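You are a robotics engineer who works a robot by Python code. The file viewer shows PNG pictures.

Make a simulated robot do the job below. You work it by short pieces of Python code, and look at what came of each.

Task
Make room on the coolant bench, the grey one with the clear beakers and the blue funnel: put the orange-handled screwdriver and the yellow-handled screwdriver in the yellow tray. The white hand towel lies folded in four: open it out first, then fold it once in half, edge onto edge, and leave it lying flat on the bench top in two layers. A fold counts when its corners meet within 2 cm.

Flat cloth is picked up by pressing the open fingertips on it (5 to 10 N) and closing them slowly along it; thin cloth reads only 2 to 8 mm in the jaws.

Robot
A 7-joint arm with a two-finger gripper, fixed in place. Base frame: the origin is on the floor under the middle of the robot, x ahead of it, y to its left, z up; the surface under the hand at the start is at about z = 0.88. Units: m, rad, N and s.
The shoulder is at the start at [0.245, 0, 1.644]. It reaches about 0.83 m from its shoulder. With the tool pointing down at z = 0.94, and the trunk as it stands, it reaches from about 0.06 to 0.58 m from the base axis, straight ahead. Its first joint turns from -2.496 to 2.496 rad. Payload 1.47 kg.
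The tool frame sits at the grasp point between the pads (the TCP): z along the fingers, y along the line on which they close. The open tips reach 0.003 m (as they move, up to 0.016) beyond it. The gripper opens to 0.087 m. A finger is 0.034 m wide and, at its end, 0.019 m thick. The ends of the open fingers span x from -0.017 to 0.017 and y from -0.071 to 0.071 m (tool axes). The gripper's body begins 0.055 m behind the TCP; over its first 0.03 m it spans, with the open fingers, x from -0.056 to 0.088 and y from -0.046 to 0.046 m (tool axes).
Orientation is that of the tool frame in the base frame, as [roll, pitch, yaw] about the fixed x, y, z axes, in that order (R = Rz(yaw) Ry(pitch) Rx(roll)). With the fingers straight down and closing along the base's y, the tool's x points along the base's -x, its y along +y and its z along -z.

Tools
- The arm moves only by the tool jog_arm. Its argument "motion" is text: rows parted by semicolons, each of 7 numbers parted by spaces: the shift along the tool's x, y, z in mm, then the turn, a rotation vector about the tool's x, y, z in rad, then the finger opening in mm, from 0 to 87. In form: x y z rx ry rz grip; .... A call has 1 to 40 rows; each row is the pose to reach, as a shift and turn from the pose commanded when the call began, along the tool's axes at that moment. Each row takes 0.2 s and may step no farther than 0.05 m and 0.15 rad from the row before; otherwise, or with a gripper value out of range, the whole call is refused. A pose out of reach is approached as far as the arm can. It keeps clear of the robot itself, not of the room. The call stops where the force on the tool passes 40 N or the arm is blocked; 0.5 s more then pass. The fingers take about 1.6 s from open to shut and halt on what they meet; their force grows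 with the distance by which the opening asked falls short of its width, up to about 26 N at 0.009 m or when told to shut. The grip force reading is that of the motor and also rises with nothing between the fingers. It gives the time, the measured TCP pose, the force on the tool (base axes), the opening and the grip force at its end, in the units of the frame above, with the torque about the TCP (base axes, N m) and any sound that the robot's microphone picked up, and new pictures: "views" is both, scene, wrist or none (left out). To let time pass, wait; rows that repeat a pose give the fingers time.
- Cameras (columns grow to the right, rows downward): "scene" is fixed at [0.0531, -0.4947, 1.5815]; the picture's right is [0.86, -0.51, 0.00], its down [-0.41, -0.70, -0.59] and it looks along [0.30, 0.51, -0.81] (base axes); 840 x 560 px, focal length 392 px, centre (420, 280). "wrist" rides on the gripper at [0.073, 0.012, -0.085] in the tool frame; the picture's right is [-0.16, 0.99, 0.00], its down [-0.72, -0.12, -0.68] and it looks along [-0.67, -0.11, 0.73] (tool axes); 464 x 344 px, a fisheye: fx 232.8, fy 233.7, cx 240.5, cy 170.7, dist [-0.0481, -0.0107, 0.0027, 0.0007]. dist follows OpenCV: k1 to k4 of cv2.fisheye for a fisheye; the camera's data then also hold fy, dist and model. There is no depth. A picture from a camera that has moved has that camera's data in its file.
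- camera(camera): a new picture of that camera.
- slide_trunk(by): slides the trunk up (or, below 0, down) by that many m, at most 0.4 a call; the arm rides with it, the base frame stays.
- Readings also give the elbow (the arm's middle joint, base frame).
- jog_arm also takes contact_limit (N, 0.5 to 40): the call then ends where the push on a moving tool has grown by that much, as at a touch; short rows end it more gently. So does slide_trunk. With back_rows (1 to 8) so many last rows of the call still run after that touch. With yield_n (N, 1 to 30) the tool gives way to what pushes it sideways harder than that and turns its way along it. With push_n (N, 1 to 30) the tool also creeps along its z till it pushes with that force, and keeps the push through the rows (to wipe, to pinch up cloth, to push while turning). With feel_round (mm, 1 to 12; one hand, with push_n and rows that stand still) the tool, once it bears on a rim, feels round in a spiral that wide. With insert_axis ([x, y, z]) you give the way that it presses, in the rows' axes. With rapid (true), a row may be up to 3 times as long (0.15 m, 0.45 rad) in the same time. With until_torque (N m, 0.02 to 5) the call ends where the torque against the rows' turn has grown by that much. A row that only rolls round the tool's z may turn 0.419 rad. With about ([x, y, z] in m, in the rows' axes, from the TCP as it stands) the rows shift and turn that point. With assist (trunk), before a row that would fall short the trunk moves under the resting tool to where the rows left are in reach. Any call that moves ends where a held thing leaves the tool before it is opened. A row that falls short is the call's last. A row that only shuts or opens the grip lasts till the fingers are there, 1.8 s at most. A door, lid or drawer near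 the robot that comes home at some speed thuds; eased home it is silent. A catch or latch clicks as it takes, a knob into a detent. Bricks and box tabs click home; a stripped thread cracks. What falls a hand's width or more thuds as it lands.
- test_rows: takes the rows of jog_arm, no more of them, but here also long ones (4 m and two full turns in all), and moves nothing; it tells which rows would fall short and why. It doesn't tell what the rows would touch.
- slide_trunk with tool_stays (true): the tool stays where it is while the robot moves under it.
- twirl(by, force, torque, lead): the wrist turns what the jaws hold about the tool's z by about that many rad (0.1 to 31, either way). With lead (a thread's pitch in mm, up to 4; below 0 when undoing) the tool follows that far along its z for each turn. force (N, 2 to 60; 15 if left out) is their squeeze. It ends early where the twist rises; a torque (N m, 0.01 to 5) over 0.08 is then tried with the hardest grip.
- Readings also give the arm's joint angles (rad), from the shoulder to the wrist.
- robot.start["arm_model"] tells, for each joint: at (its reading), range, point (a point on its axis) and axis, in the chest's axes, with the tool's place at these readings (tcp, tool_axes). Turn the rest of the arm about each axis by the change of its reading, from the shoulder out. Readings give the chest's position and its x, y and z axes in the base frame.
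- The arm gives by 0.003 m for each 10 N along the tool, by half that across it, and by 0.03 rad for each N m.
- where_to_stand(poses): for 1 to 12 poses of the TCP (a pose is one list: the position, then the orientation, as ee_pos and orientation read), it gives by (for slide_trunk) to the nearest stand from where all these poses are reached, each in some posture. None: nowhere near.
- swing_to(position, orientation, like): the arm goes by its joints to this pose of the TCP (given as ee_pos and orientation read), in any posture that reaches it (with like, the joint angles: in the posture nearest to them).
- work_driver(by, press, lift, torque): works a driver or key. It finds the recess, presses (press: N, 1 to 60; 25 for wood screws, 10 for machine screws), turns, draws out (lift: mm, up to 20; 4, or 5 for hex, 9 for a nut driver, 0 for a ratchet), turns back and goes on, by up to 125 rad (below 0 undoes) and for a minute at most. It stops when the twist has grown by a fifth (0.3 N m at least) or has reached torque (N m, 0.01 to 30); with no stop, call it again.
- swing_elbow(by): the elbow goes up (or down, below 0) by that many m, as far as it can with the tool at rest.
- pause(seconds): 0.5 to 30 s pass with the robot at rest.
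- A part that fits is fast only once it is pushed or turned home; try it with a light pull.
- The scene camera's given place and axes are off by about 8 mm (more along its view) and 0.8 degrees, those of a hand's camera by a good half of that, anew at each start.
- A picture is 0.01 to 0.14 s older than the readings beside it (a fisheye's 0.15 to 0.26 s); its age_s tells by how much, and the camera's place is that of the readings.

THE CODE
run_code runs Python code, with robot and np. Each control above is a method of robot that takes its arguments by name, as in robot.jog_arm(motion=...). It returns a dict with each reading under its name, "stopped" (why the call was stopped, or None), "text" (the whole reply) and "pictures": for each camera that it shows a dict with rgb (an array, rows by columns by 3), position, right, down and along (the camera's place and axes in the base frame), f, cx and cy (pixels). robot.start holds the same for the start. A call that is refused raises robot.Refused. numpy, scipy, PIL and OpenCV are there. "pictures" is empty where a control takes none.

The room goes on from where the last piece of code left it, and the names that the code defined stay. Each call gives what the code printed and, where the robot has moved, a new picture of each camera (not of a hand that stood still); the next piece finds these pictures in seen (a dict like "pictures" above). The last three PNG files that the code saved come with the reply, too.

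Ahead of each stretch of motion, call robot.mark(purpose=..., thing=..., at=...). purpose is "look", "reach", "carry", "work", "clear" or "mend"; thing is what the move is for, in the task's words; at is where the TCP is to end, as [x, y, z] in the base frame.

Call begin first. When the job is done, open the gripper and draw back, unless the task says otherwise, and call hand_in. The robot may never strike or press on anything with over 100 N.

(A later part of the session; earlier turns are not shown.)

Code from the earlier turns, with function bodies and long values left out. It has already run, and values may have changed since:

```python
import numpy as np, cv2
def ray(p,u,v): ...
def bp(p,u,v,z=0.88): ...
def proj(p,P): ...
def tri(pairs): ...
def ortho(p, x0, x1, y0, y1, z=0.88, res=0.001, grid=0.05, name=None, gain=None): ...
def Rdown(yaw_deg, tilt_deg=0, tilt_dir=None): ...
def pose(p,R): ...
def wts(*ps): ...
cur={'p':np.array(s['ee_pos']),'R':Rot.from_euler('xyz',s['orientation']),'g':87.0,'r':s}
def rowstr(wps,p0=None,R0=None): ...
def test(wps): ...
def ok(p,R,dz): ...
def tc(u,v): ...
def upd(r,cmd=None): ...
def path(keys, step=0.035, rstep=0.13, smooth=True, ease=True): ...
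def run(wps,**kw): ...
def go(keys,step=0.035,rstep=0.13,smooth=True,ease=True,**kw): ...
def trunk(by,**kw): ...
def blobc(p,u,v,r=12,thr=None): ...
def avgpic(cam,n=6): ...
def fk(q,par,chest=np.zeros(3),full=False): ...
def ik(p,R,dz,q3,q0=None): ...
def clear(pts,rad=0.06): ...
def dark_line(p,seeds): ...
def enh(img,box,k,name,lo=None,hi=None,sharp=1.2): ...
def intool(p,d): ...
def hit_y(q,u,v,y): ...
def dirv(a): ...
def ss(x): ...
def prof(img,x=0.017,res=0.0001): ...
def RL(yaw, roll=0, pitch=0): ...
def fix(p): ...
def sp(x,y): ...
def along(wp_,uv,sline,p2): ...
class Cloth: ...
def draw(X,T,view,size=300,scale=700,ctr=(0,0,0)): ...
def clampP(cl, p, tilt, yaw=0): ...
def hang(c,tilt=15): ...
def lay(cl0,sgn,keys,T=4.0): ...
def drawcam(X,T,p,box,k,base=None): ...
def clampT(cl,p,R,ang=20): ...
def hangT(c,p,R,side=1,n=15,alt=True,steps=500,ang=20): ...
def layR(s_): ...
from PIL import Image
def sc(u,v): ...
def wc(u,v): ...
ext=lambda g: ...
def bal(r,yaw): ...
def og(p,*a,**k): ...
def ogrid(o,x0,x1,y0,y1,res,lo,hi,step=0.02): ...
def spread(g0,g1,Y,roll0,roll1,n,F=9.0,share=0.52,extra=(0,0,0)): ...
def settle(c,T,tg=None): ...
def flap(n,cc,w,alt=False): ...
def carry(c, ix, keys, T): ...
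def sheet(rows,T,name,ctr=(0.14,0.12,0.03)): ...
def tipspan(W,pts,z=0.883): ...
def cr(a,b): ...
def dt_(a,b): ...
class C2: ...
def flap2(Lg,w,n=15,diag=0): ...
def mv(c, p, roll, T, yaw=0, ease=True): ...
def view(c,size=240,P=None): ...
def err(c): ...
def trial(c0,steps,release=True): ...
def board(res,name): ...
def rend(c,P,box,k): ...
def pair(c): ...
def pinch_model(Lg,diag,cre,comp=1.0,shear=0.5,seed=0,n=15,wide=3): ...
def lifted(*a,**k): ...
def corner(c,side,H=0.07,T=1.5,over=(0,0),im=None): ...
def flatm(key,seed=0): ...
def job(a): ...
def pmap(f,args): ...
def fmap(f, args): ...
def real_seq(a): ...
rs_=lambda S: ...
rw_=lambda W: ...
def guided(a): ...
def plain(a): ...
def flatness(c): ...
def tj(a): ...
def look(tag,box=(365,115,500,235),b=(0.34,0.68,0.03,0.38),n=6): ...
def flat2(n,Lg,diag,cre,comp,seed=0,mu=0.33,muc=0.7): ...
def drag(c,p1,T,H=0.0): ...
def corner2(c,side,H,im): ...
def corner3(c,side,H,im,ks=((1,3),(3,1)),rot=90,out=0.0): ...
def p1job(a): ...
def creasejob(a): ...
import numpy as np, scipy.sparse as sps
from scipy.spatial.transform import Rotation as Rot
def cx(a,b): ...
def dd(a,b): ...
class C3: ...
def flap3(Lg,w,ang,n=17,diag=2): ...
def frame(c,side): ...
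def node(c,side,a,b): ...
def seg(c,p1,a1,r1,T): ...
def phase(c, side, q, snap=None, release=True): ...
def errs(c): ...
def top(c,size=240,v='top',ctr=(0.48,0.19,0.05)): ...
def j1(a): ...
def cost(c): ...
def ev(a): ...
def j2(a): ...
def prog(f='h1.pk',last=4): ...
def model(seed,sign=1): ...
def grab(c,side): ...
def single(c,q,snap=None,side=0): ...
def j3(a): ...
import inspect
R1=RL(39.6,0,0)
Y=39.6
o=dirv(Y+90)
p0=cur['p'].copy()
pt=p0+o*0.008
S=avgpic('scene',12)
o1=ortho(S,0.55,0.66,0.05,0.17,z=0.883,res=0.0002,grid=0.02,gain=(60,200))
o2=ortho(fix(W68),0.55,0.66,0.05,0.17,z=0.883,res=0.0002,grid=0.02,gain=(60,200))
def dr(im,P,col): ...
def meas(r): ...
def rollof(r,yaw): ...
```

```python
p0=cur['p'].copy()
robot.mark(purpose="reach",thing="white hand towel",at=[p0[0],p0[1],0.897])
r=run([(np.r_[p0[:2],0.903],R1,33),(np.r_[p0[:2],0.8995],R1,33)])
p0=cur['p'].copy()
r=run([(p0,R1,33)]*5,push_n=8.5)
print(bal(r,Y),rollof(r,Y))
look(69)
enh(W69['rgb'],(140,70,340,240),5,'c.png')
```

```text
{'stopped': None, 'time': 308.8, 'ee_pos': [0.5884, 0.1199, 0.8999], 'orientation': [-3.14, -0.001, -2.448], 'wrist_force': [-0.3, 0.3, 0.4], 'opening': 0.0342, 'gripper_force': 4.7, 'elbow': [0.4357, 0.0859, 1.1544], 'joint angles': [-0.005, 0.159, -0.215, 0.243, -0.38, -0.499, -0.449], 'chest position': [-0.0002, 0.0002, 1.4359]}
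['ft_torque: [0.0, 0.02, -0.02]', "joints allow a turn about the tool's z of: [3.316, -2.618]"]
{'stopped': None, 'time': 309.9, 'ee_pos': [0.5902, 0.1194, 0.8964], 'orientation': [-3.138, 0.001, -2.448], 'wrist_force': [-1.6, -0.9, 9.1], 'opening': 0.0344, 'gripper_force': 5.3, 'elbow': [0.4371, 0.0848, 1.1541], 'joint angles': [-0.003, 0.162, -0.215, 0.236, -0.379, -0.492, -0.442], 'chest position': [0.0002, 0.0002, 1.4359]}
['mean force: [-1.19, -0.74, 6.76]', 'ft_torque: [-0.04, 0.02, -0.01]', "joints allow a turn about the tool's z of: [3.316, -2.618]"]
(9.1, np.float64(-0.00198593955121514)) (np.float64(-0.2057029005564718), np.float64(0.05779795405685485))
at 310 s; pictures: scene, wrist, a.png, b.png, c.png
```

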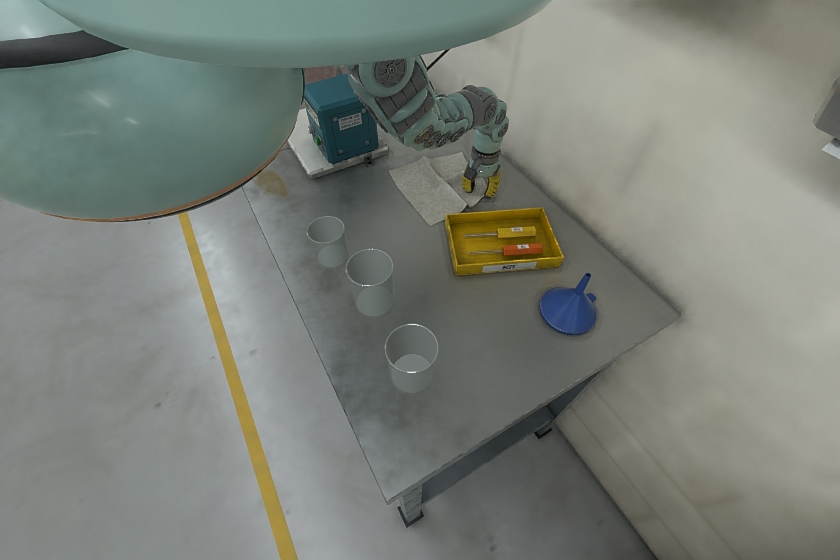

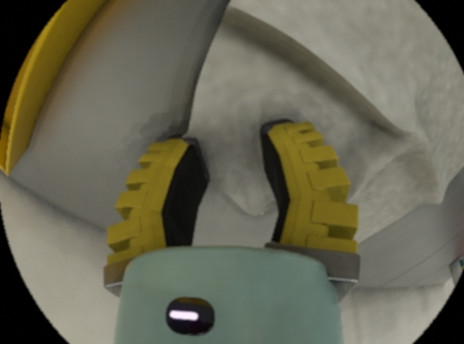

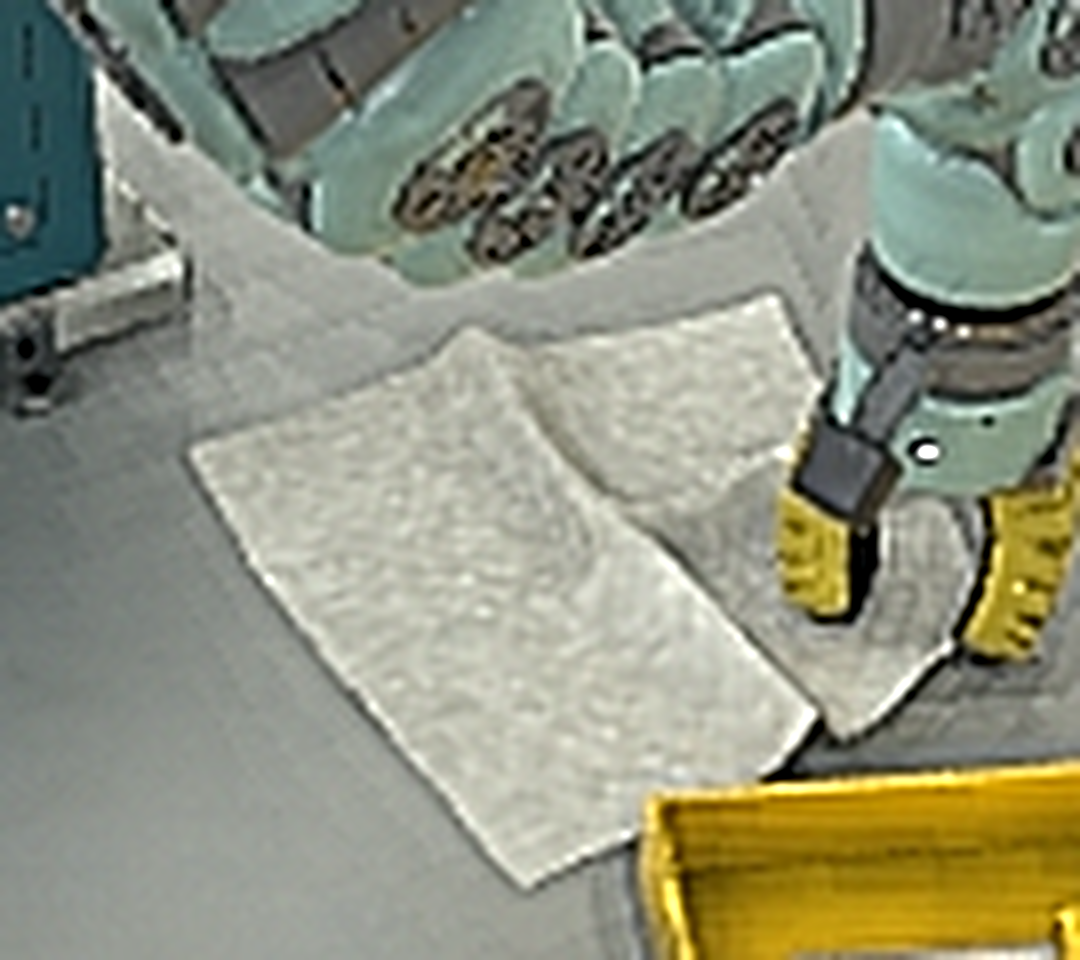

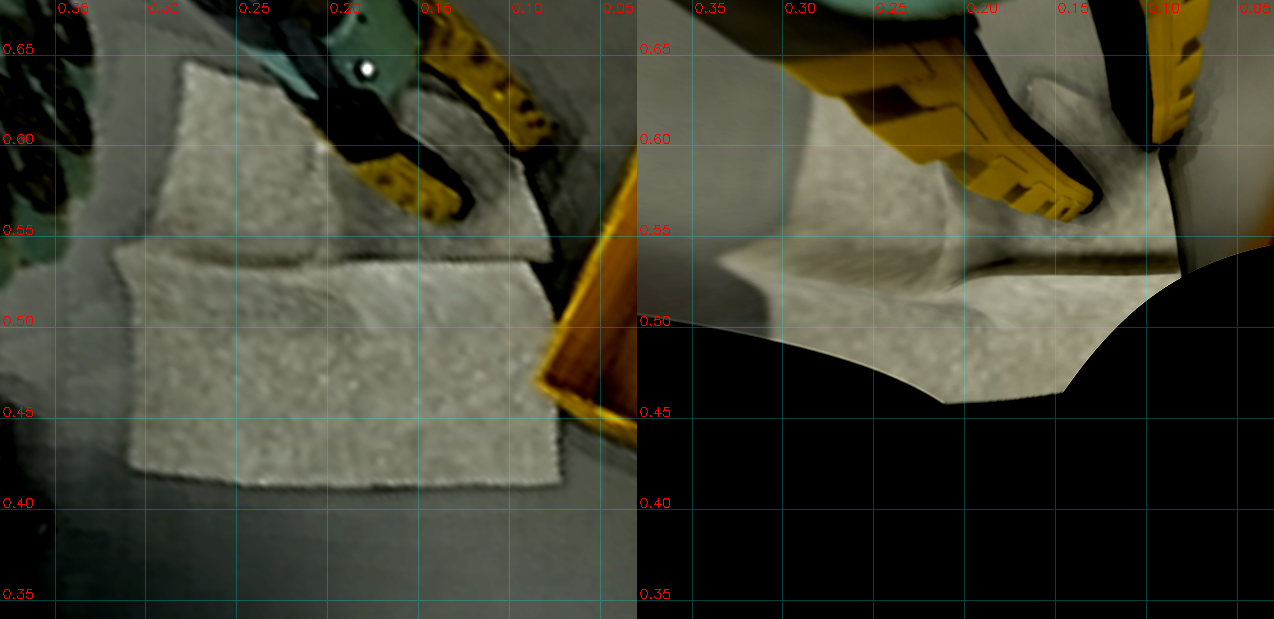

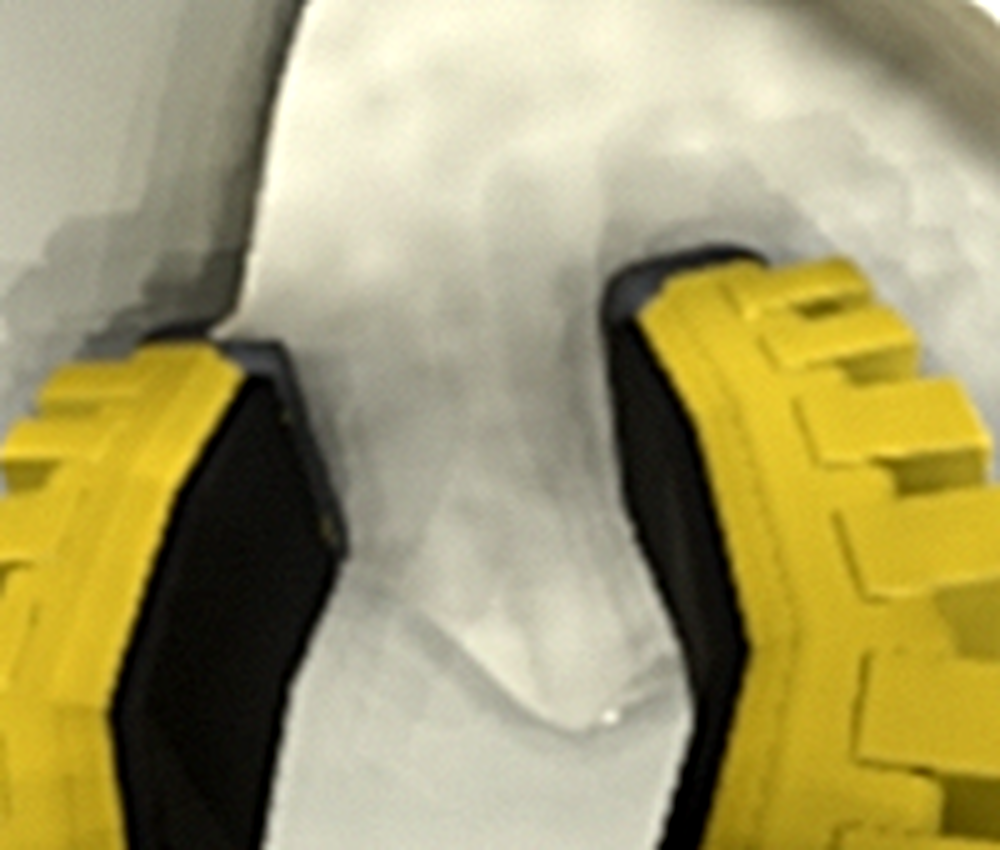

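```python
robot.mark(purpose="reach",thing="white hand towel",at=[0.600,0.107,0.896])
r=spread(33.5,19,Y,0,0,4,F=8.5)
print(bal(r,Y),rollof(r,Y))
look(70)
enh(W70['rgb'],(140,70,340,240),5,'c.png')
```

```text
{'stopped': None, 'time': 311.4, 'ee_pos': [0.5941, 0.1165, 0.896], 'orientation': [3.137, 0.006, -2.452], 'wrist_force': [-0.4, 1.2, 8.6], 'opening': 0.0205, 'gripper_force': 4.4, 'elbow': [0.4441, 0.0778, 1.1567], 'joint angles': [0.012, 0.166, -0.209, 0.23, -0.361, -0.489, -0.454], 'chest position': [0.0001, 0.0004, 1.4359]}
['ft_torque: [-0.01, 0.02, -0.02]', "joints allow a turn about the tool's z of: [3.316, -2.618]"]
(8.6, np.float64(0.0005864357403739423)) (np.float64(0.2626029240422128), np.float64(0.3441784708526675))
at 311 s; pictures: scene, wrist, a.png, b.png, c.png
```

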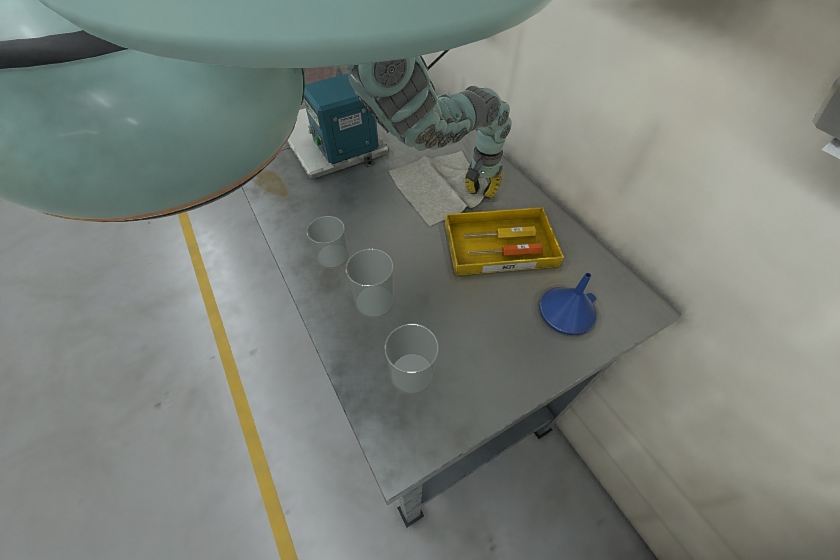

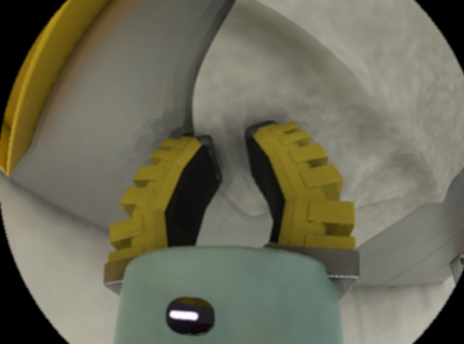

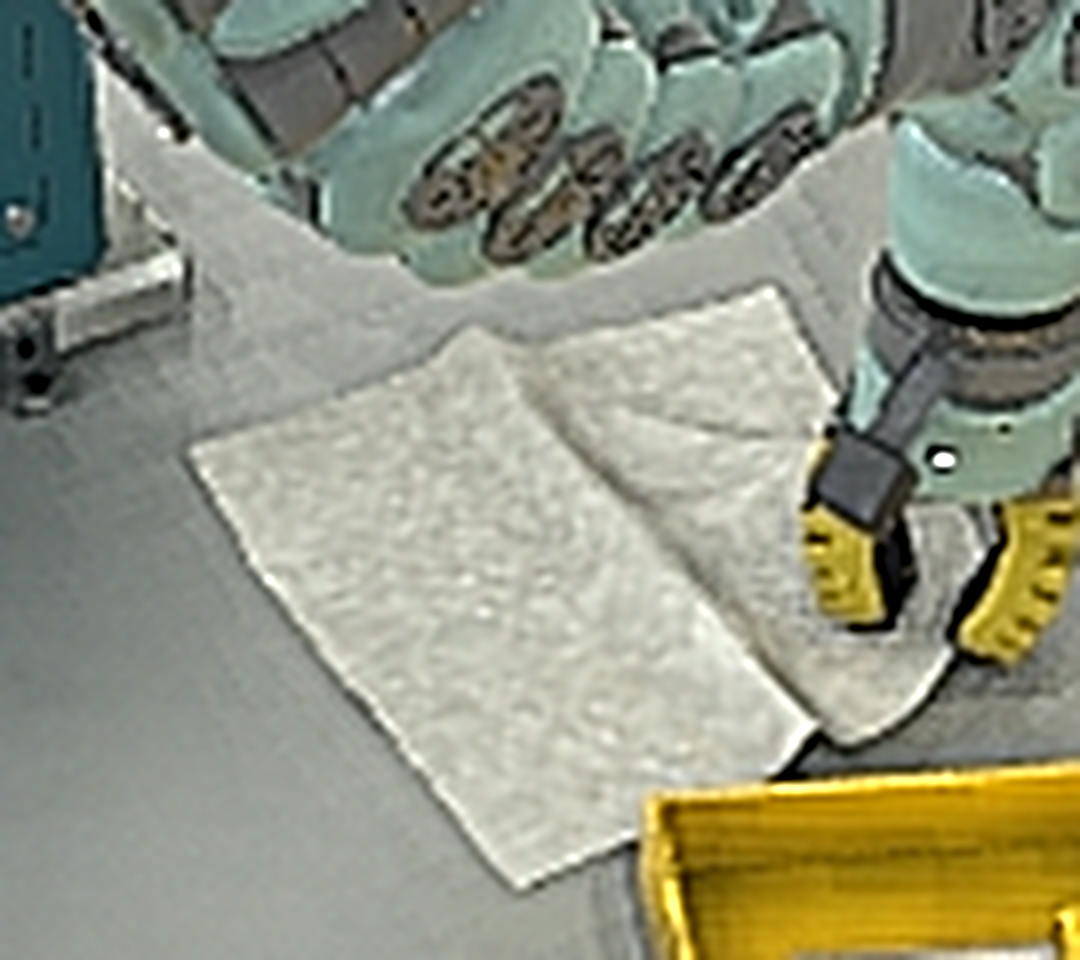

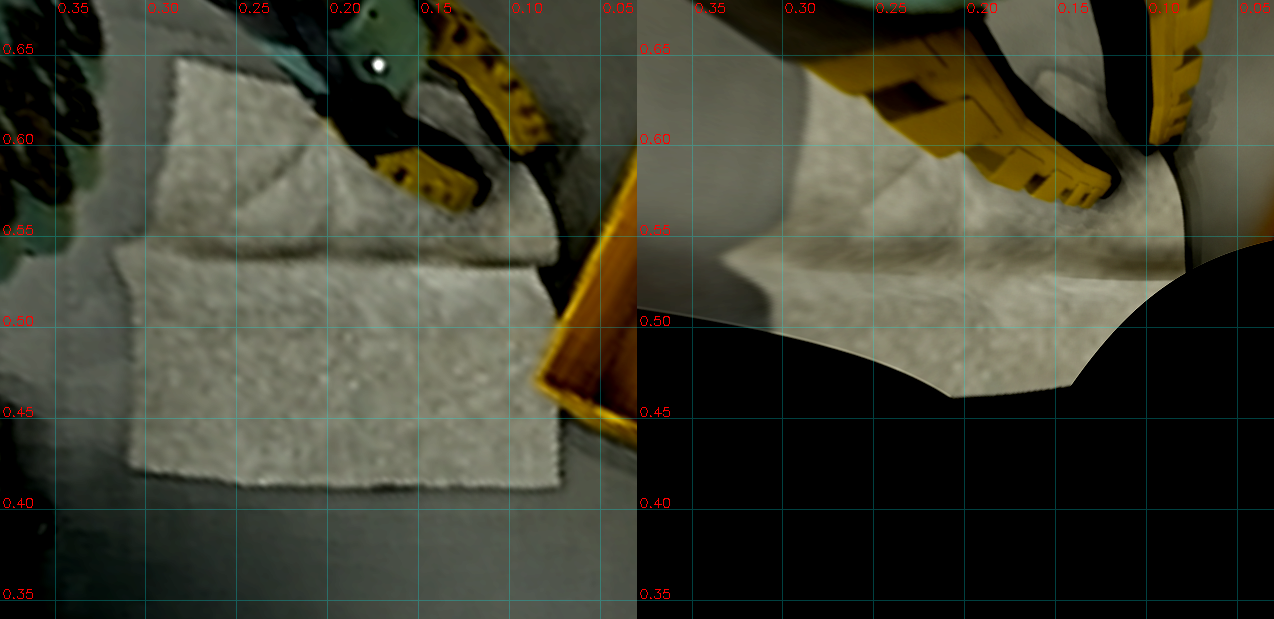

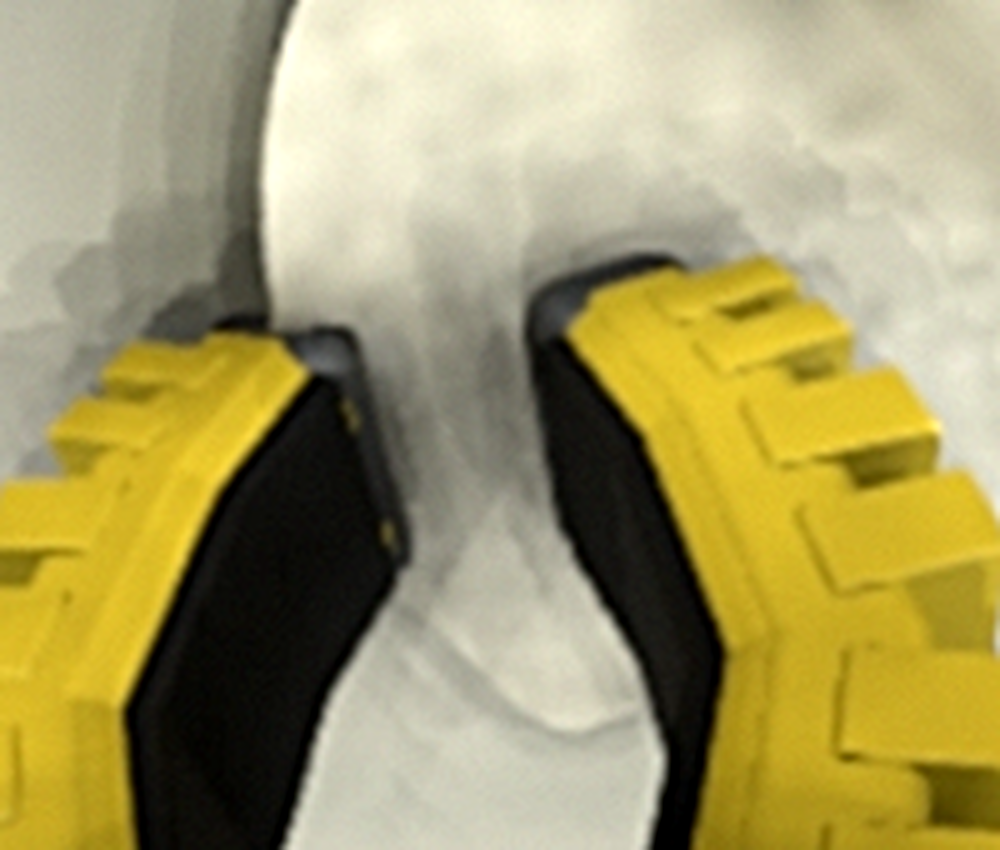

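```python
S=avgpic('scene',16); W=avgpic('wrist',16)
enh(S['rgb'],(465,170,505,210),24,'a.png')
a=W['rgb'][100:235,175:300].astype(float); a=np.clip((a-60)*255/(160-60),0,255).astype(np.uint8)
Image.fromarray(a).resize((1000,1080),Image.BICUBIC).save('b.png')
a=W69['rgb'][100:235,175:300].astype(float); a=np.clip((a-60)*255/(160-60),0,255).astype(np.uint8)
Image.fromarray(a).resize((1000,1080),Image.BICUBIC).save('c.png')
S70,W70=S,W
```

```text
at 311 s; pictures: a.png, b.png, c.png
```

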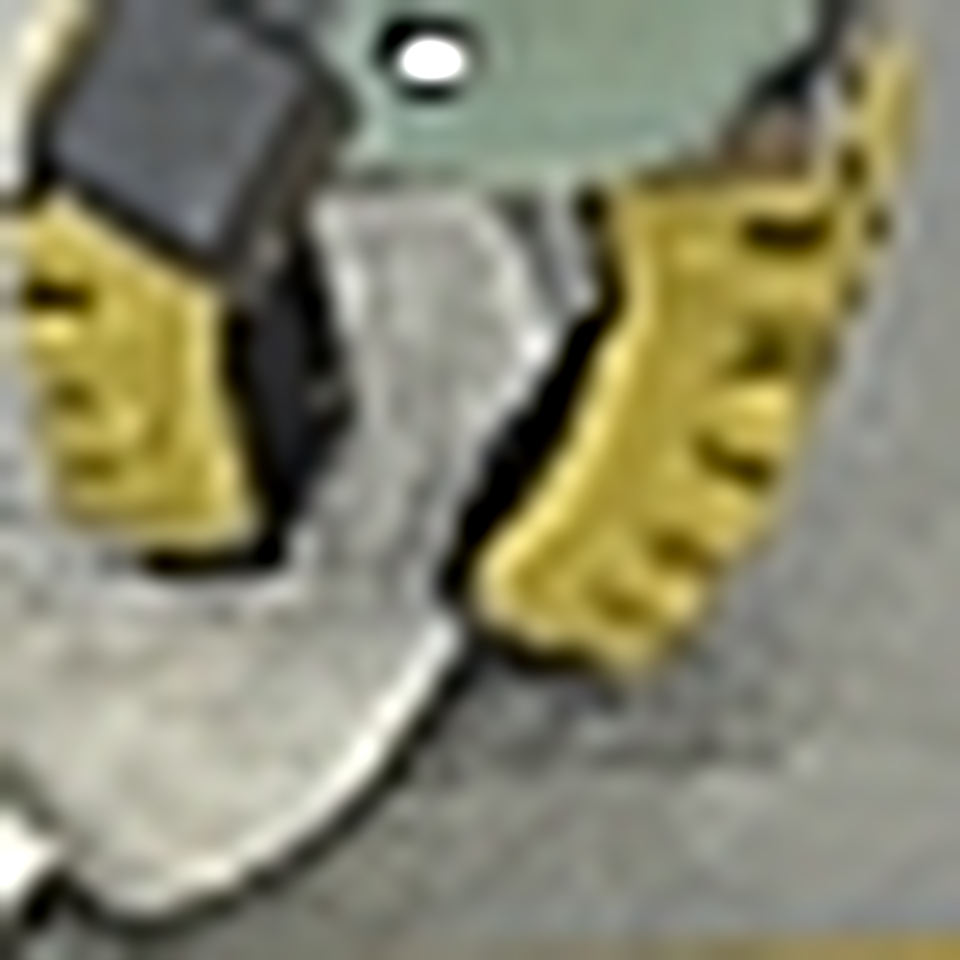

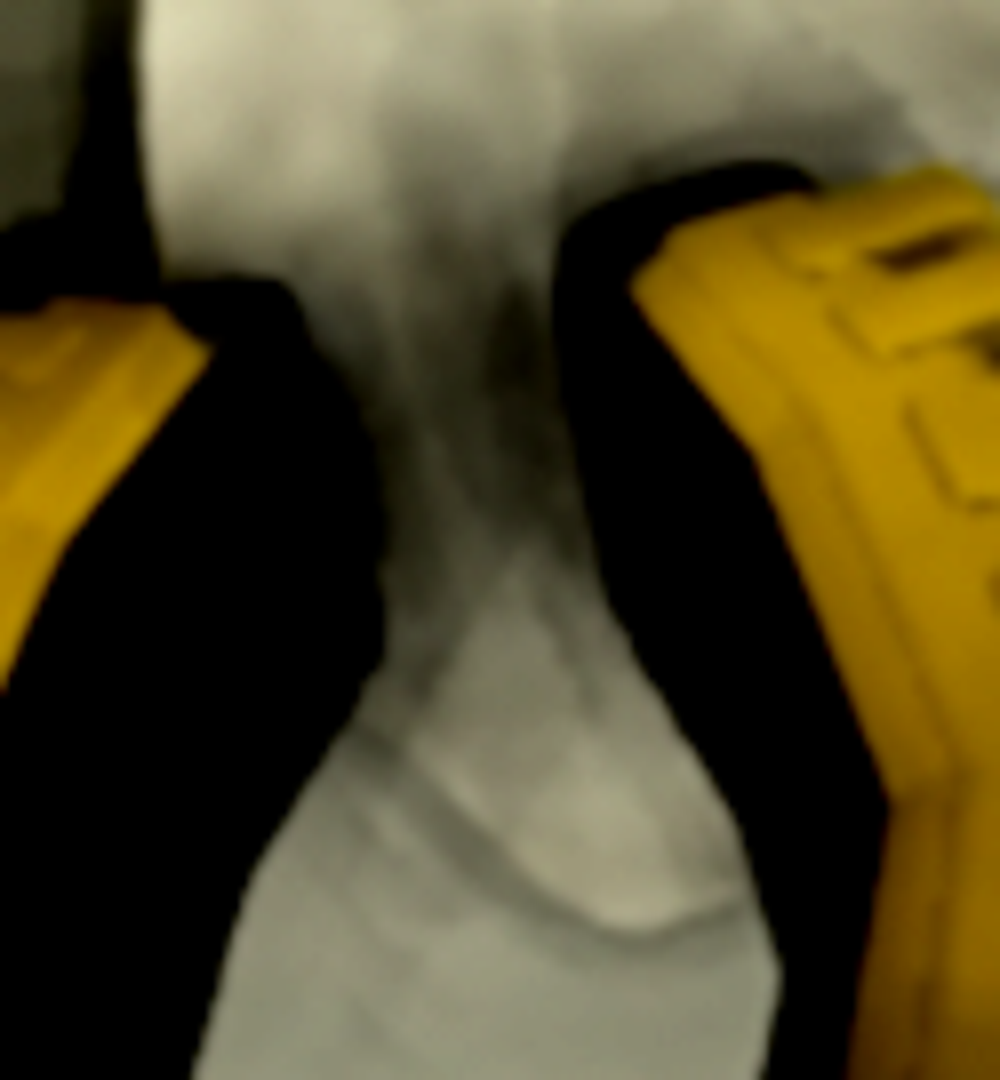

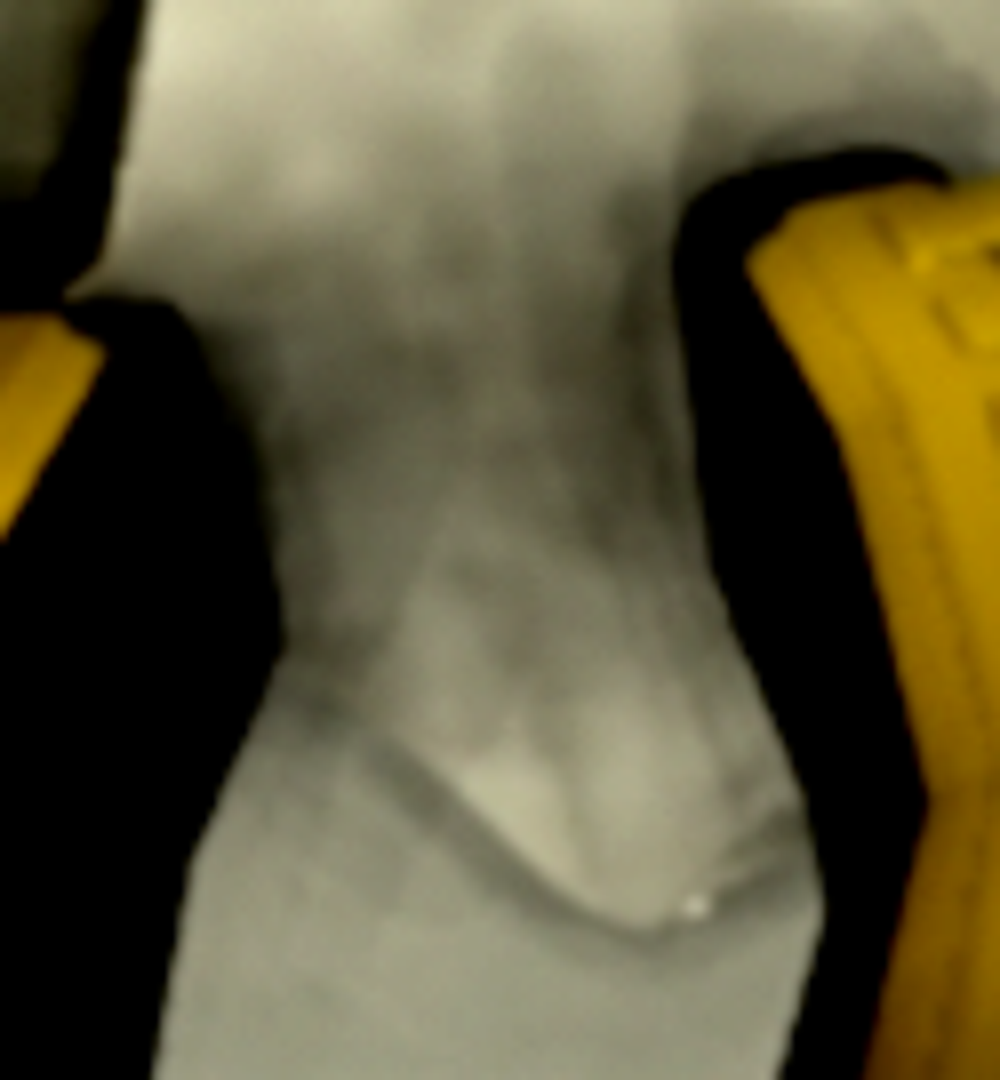

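```python
r=spread(20,9,Y,0,0,3,F=8.5)
print(bal(r,Y),rollof(r,Y))
look(71,n=12)
enh(W71['rgb'],(140,70,340,240),5,'c.png')
enh(S71['rgb'],(465,170,505,210),24,'a.png')
```

```text
{'stopped': None, 'time': 313.1, 'ee_pos': [0.5969, 0.1116, 0.8958], 'orientation': [3.14, 0.0, -2.451], 'wrist_force': [-1.0, 0.6, 7.5], 'opening': 0.0109, 'gripper_force': 4.8, 'elbow': [0.4482, 0.0743, 1.1565], 'joint angles': [0.017, 0.173, -0.204, 0.222, -0.356, -0.485, -0.452], 'chest position': [0.0002, 0.0004, 1.4359]}
['ft_torque: [-0.02, -0.02, 0.02]', "joints allow a turn about the tool's z of: [3.316, -2.618]"]
(7.5, np.float64(-0.003754499286731944)) (np.float64(0.09125227615129271), np.float64(5.089415550189624e-05))
at 313 s; pictures: scene, wrist, b.png, c.png, a.png
```

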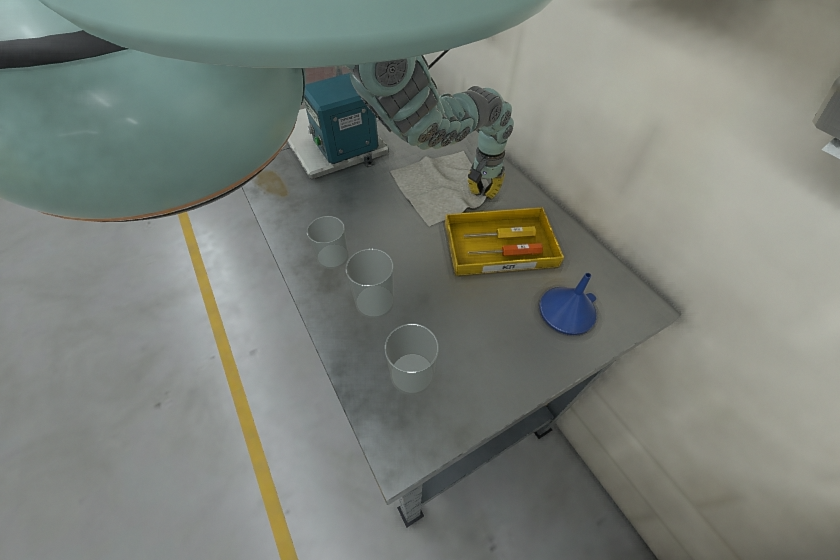

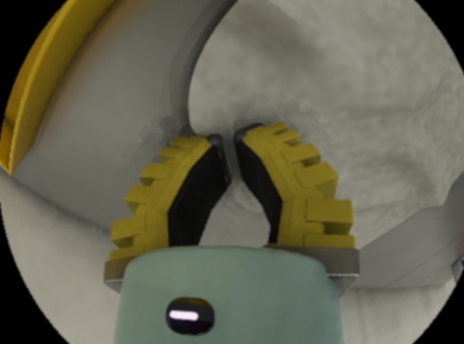

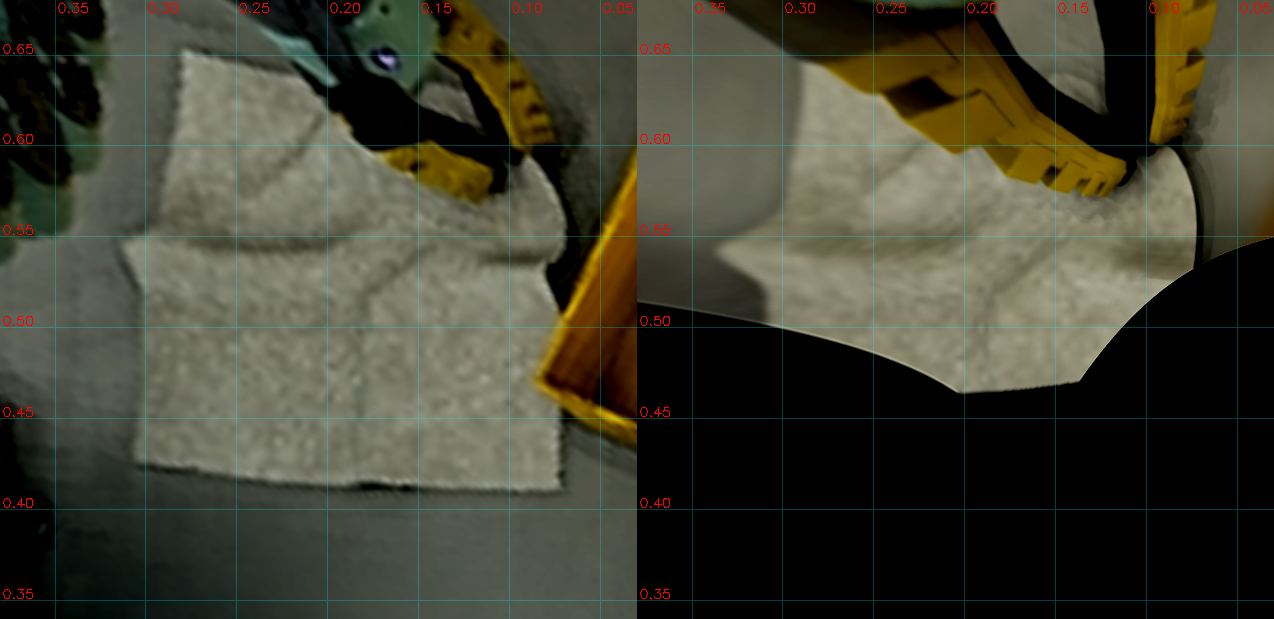

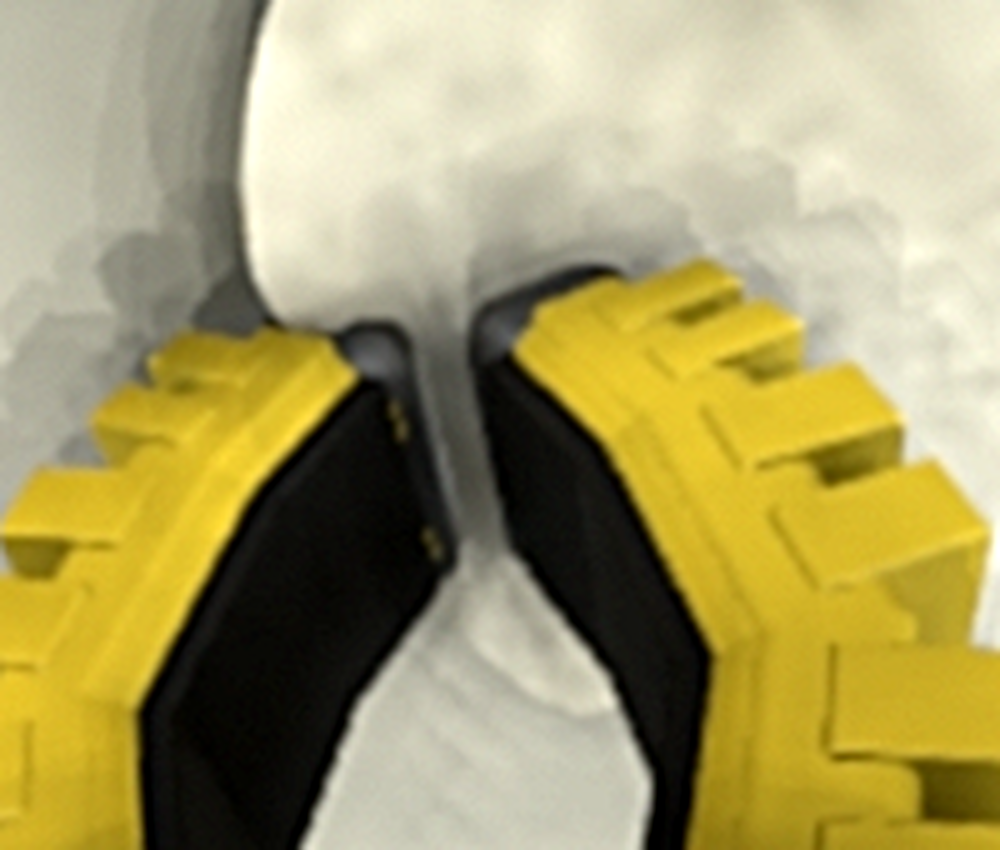

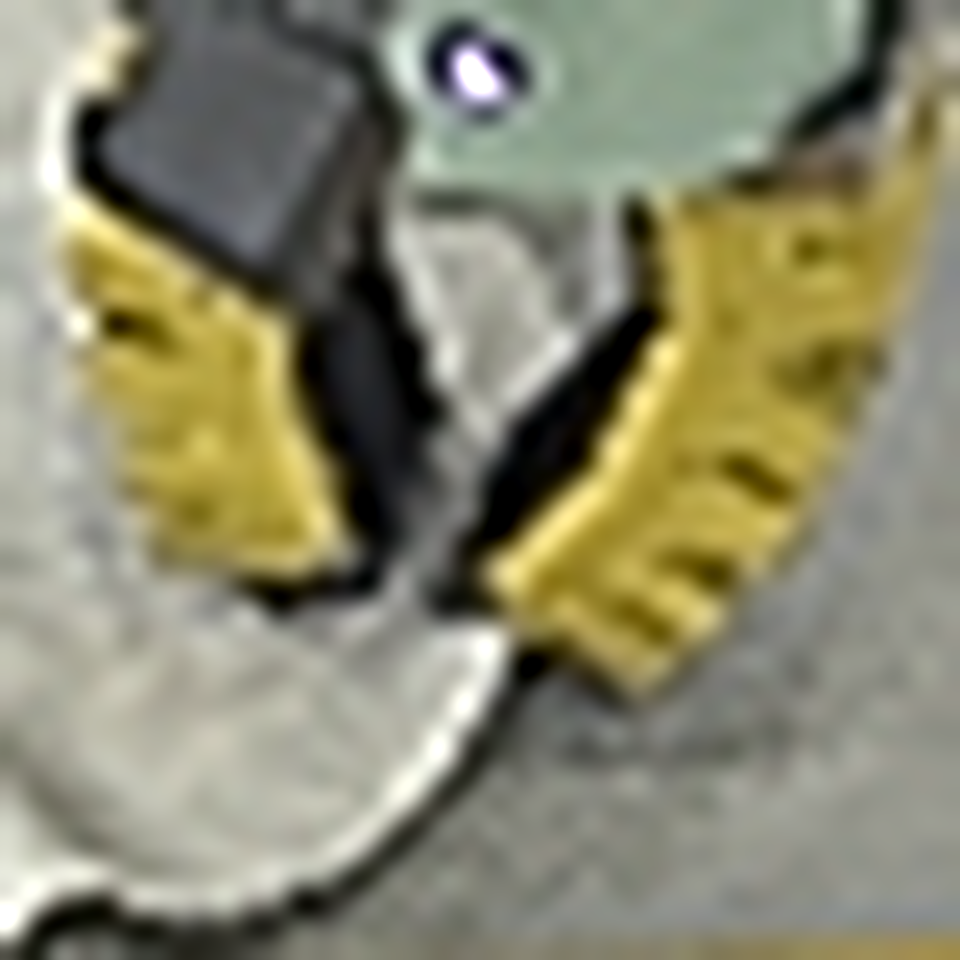

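```python
p0=cur['p'].copy()
pt=p0+o*0.004; pt[2]=0.925
robot.mark(purpose="mend",thing="white hand towel",at=list(pt))
r=run([(p0+[0,0,0.009],R1,10),(p0+[0,0,0.022],R1,10),(pt,R1,56),(pt,R1,56)])
look(72,n=12)
enh(W72['rgb'],(140,40,340,210),5,'c.png')
enh(S72['rgb'],(455,160,510,215),18,'a.png')
```

```text
{'stopped': None, 'time': 314.2, 'ee_pos': [0.595, 0.112, 0.9217], 'orientation': [-3.14, -0.002, -2.451], 'wrist_force': [0.1, -1.0, -0.1], 'opening': 0.0577, 'gripper_force': 4.2, 'elbow': [0.4385, 0.0819, 1.1605], 'joint angles': [-0.021, 0.154, -0.215, 0.284, -0.387, -0.545, -0.492], 'chest position': [-0.0002, 0.0002, 1.4358]}
['ft_torque: [-0.03, 0.04, 0.0]', "joints allow a turn about the tool's z of: [3.491, -2.618]"]
at 314 s; pictures: scene, wrist, b.png, c.png, a.png
```

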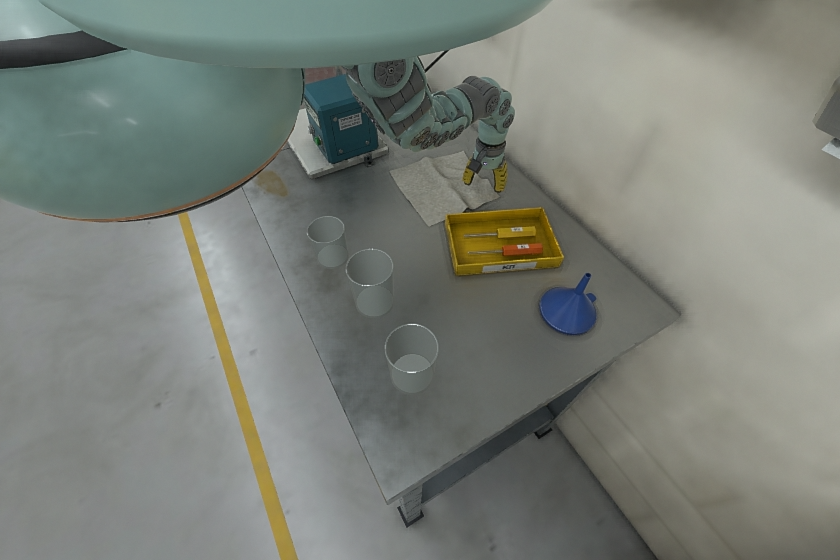

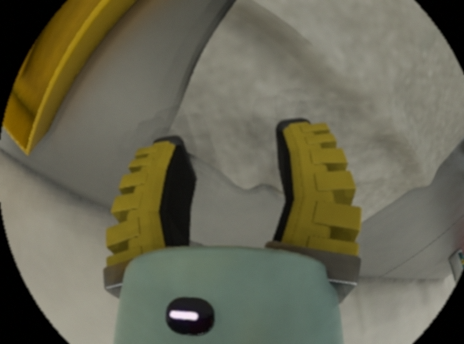

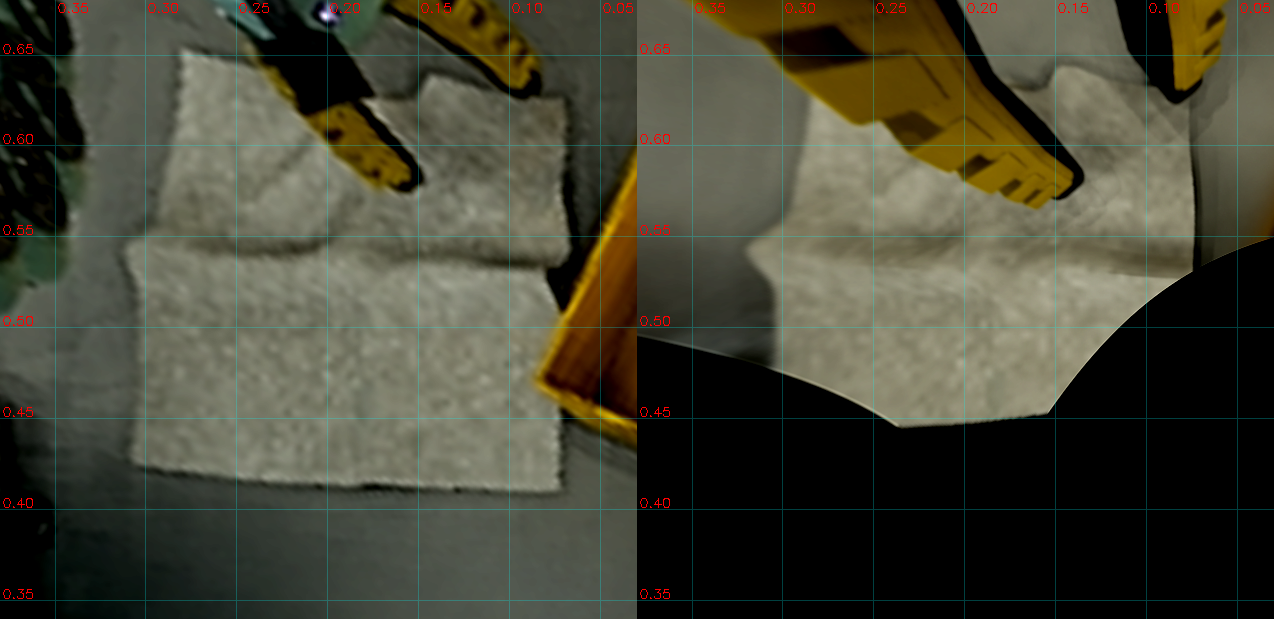

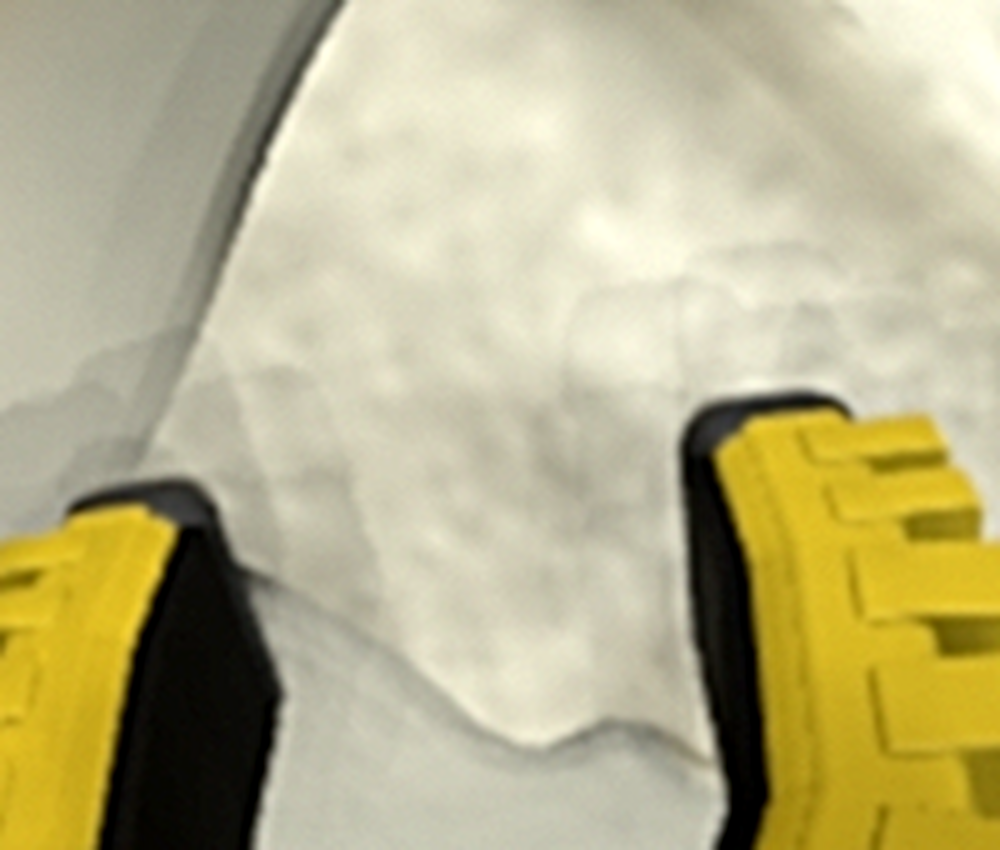

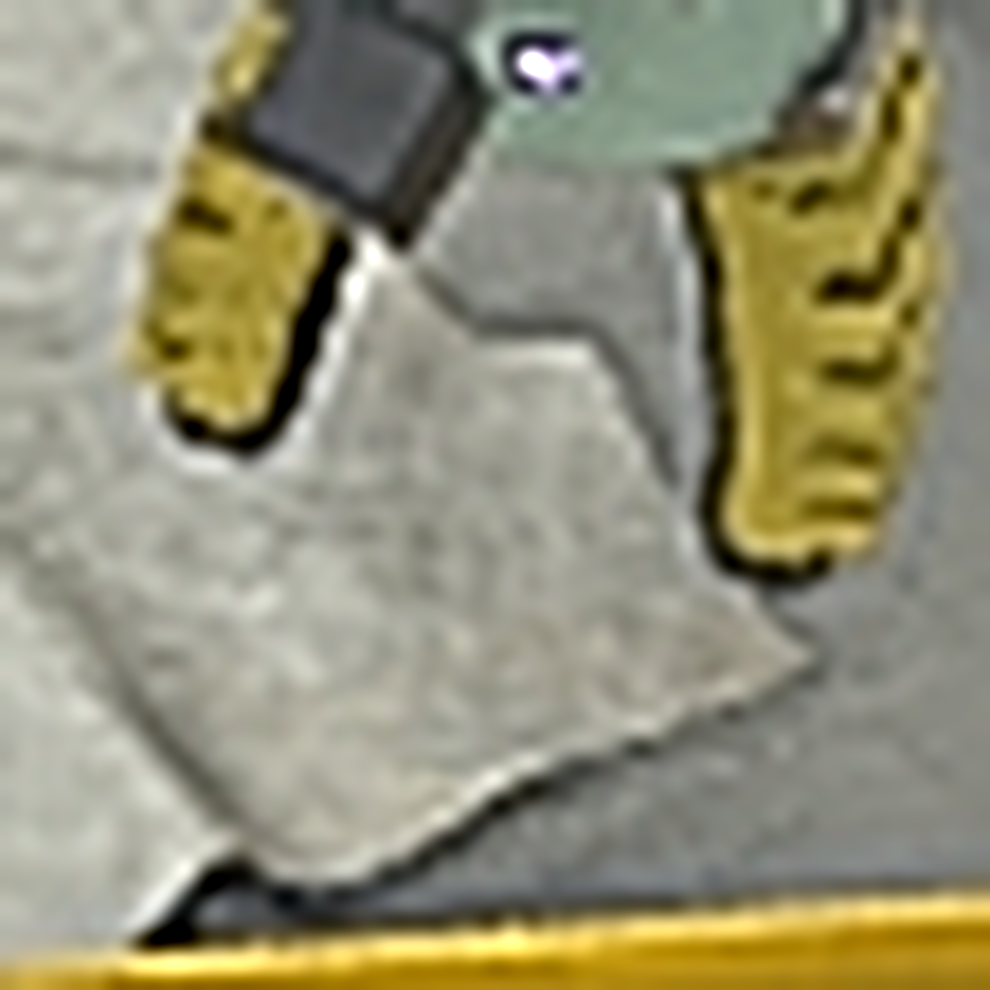

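```python
import os,dis,linecache
print(os.listdir('.'))
print(C3.__mro__)
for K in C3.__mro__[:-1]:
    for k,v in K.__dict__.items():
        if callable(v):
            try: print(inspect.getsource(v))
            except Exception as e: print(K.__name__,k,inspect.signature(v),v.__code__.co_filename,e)
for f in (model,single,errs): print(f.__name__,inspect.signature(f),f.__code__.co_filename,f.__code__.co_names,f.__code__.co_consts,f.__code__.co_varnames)
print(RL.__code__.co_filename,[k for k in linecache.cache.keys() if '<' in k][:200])
```

```text
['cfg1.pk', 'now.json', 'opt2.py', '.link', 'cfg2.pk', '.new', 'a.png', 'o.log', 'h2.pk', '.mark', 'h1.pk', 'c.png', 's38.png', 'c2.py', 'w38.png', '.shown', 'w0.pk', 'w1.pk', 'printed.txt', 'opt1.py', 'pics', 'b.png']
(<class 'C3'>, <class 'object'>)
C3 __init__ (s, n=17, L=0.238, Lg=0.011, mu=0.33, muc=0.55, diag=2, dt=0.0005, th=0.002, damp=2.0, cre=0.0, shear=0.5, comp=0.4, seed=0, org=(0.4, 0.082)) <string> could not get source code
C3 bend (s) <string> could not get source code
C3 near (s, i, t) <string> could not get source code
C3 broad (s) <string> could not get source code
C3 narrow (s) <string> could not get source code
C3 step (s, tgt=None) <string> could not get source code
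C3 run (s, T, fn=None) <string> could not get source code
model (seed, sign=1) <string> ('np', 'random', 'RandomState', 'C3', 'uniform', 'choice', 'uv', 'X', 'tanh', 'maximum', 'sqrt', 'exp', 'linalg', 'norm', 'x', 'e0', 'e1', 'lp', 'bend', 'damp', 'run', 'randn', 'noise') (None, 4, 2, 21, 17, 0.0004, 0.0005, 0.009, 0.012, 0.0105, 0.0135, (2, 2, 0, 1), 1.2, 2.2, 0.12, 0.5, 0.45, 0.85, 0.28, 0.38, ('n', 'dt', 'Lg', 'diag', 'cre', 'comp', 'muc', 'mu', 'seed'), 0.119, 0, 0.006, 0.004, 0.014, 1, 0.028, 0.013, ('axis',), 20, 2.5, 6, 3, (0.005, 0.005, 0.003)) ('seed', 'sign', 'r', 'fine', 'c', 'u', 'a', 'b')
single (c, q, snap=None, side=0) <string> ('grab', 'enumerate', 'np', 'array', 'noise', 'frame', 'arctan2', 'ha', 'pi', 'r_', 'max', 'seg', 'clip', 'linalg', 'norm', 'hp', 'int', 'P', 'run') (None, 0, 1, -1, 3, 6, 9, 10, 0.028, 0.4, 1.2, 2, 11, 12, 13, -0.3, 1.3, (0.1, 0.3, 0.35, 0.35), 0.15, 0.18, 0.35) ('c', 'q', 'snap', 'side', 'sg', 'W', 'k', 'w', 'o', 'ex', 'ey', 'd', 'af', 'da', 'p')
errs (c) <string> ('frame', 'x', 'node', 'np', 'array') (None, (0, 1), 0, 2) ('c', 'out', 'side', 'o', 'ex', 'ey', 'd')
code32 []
at 314 s; pictures: none, as the robot has not moved
```

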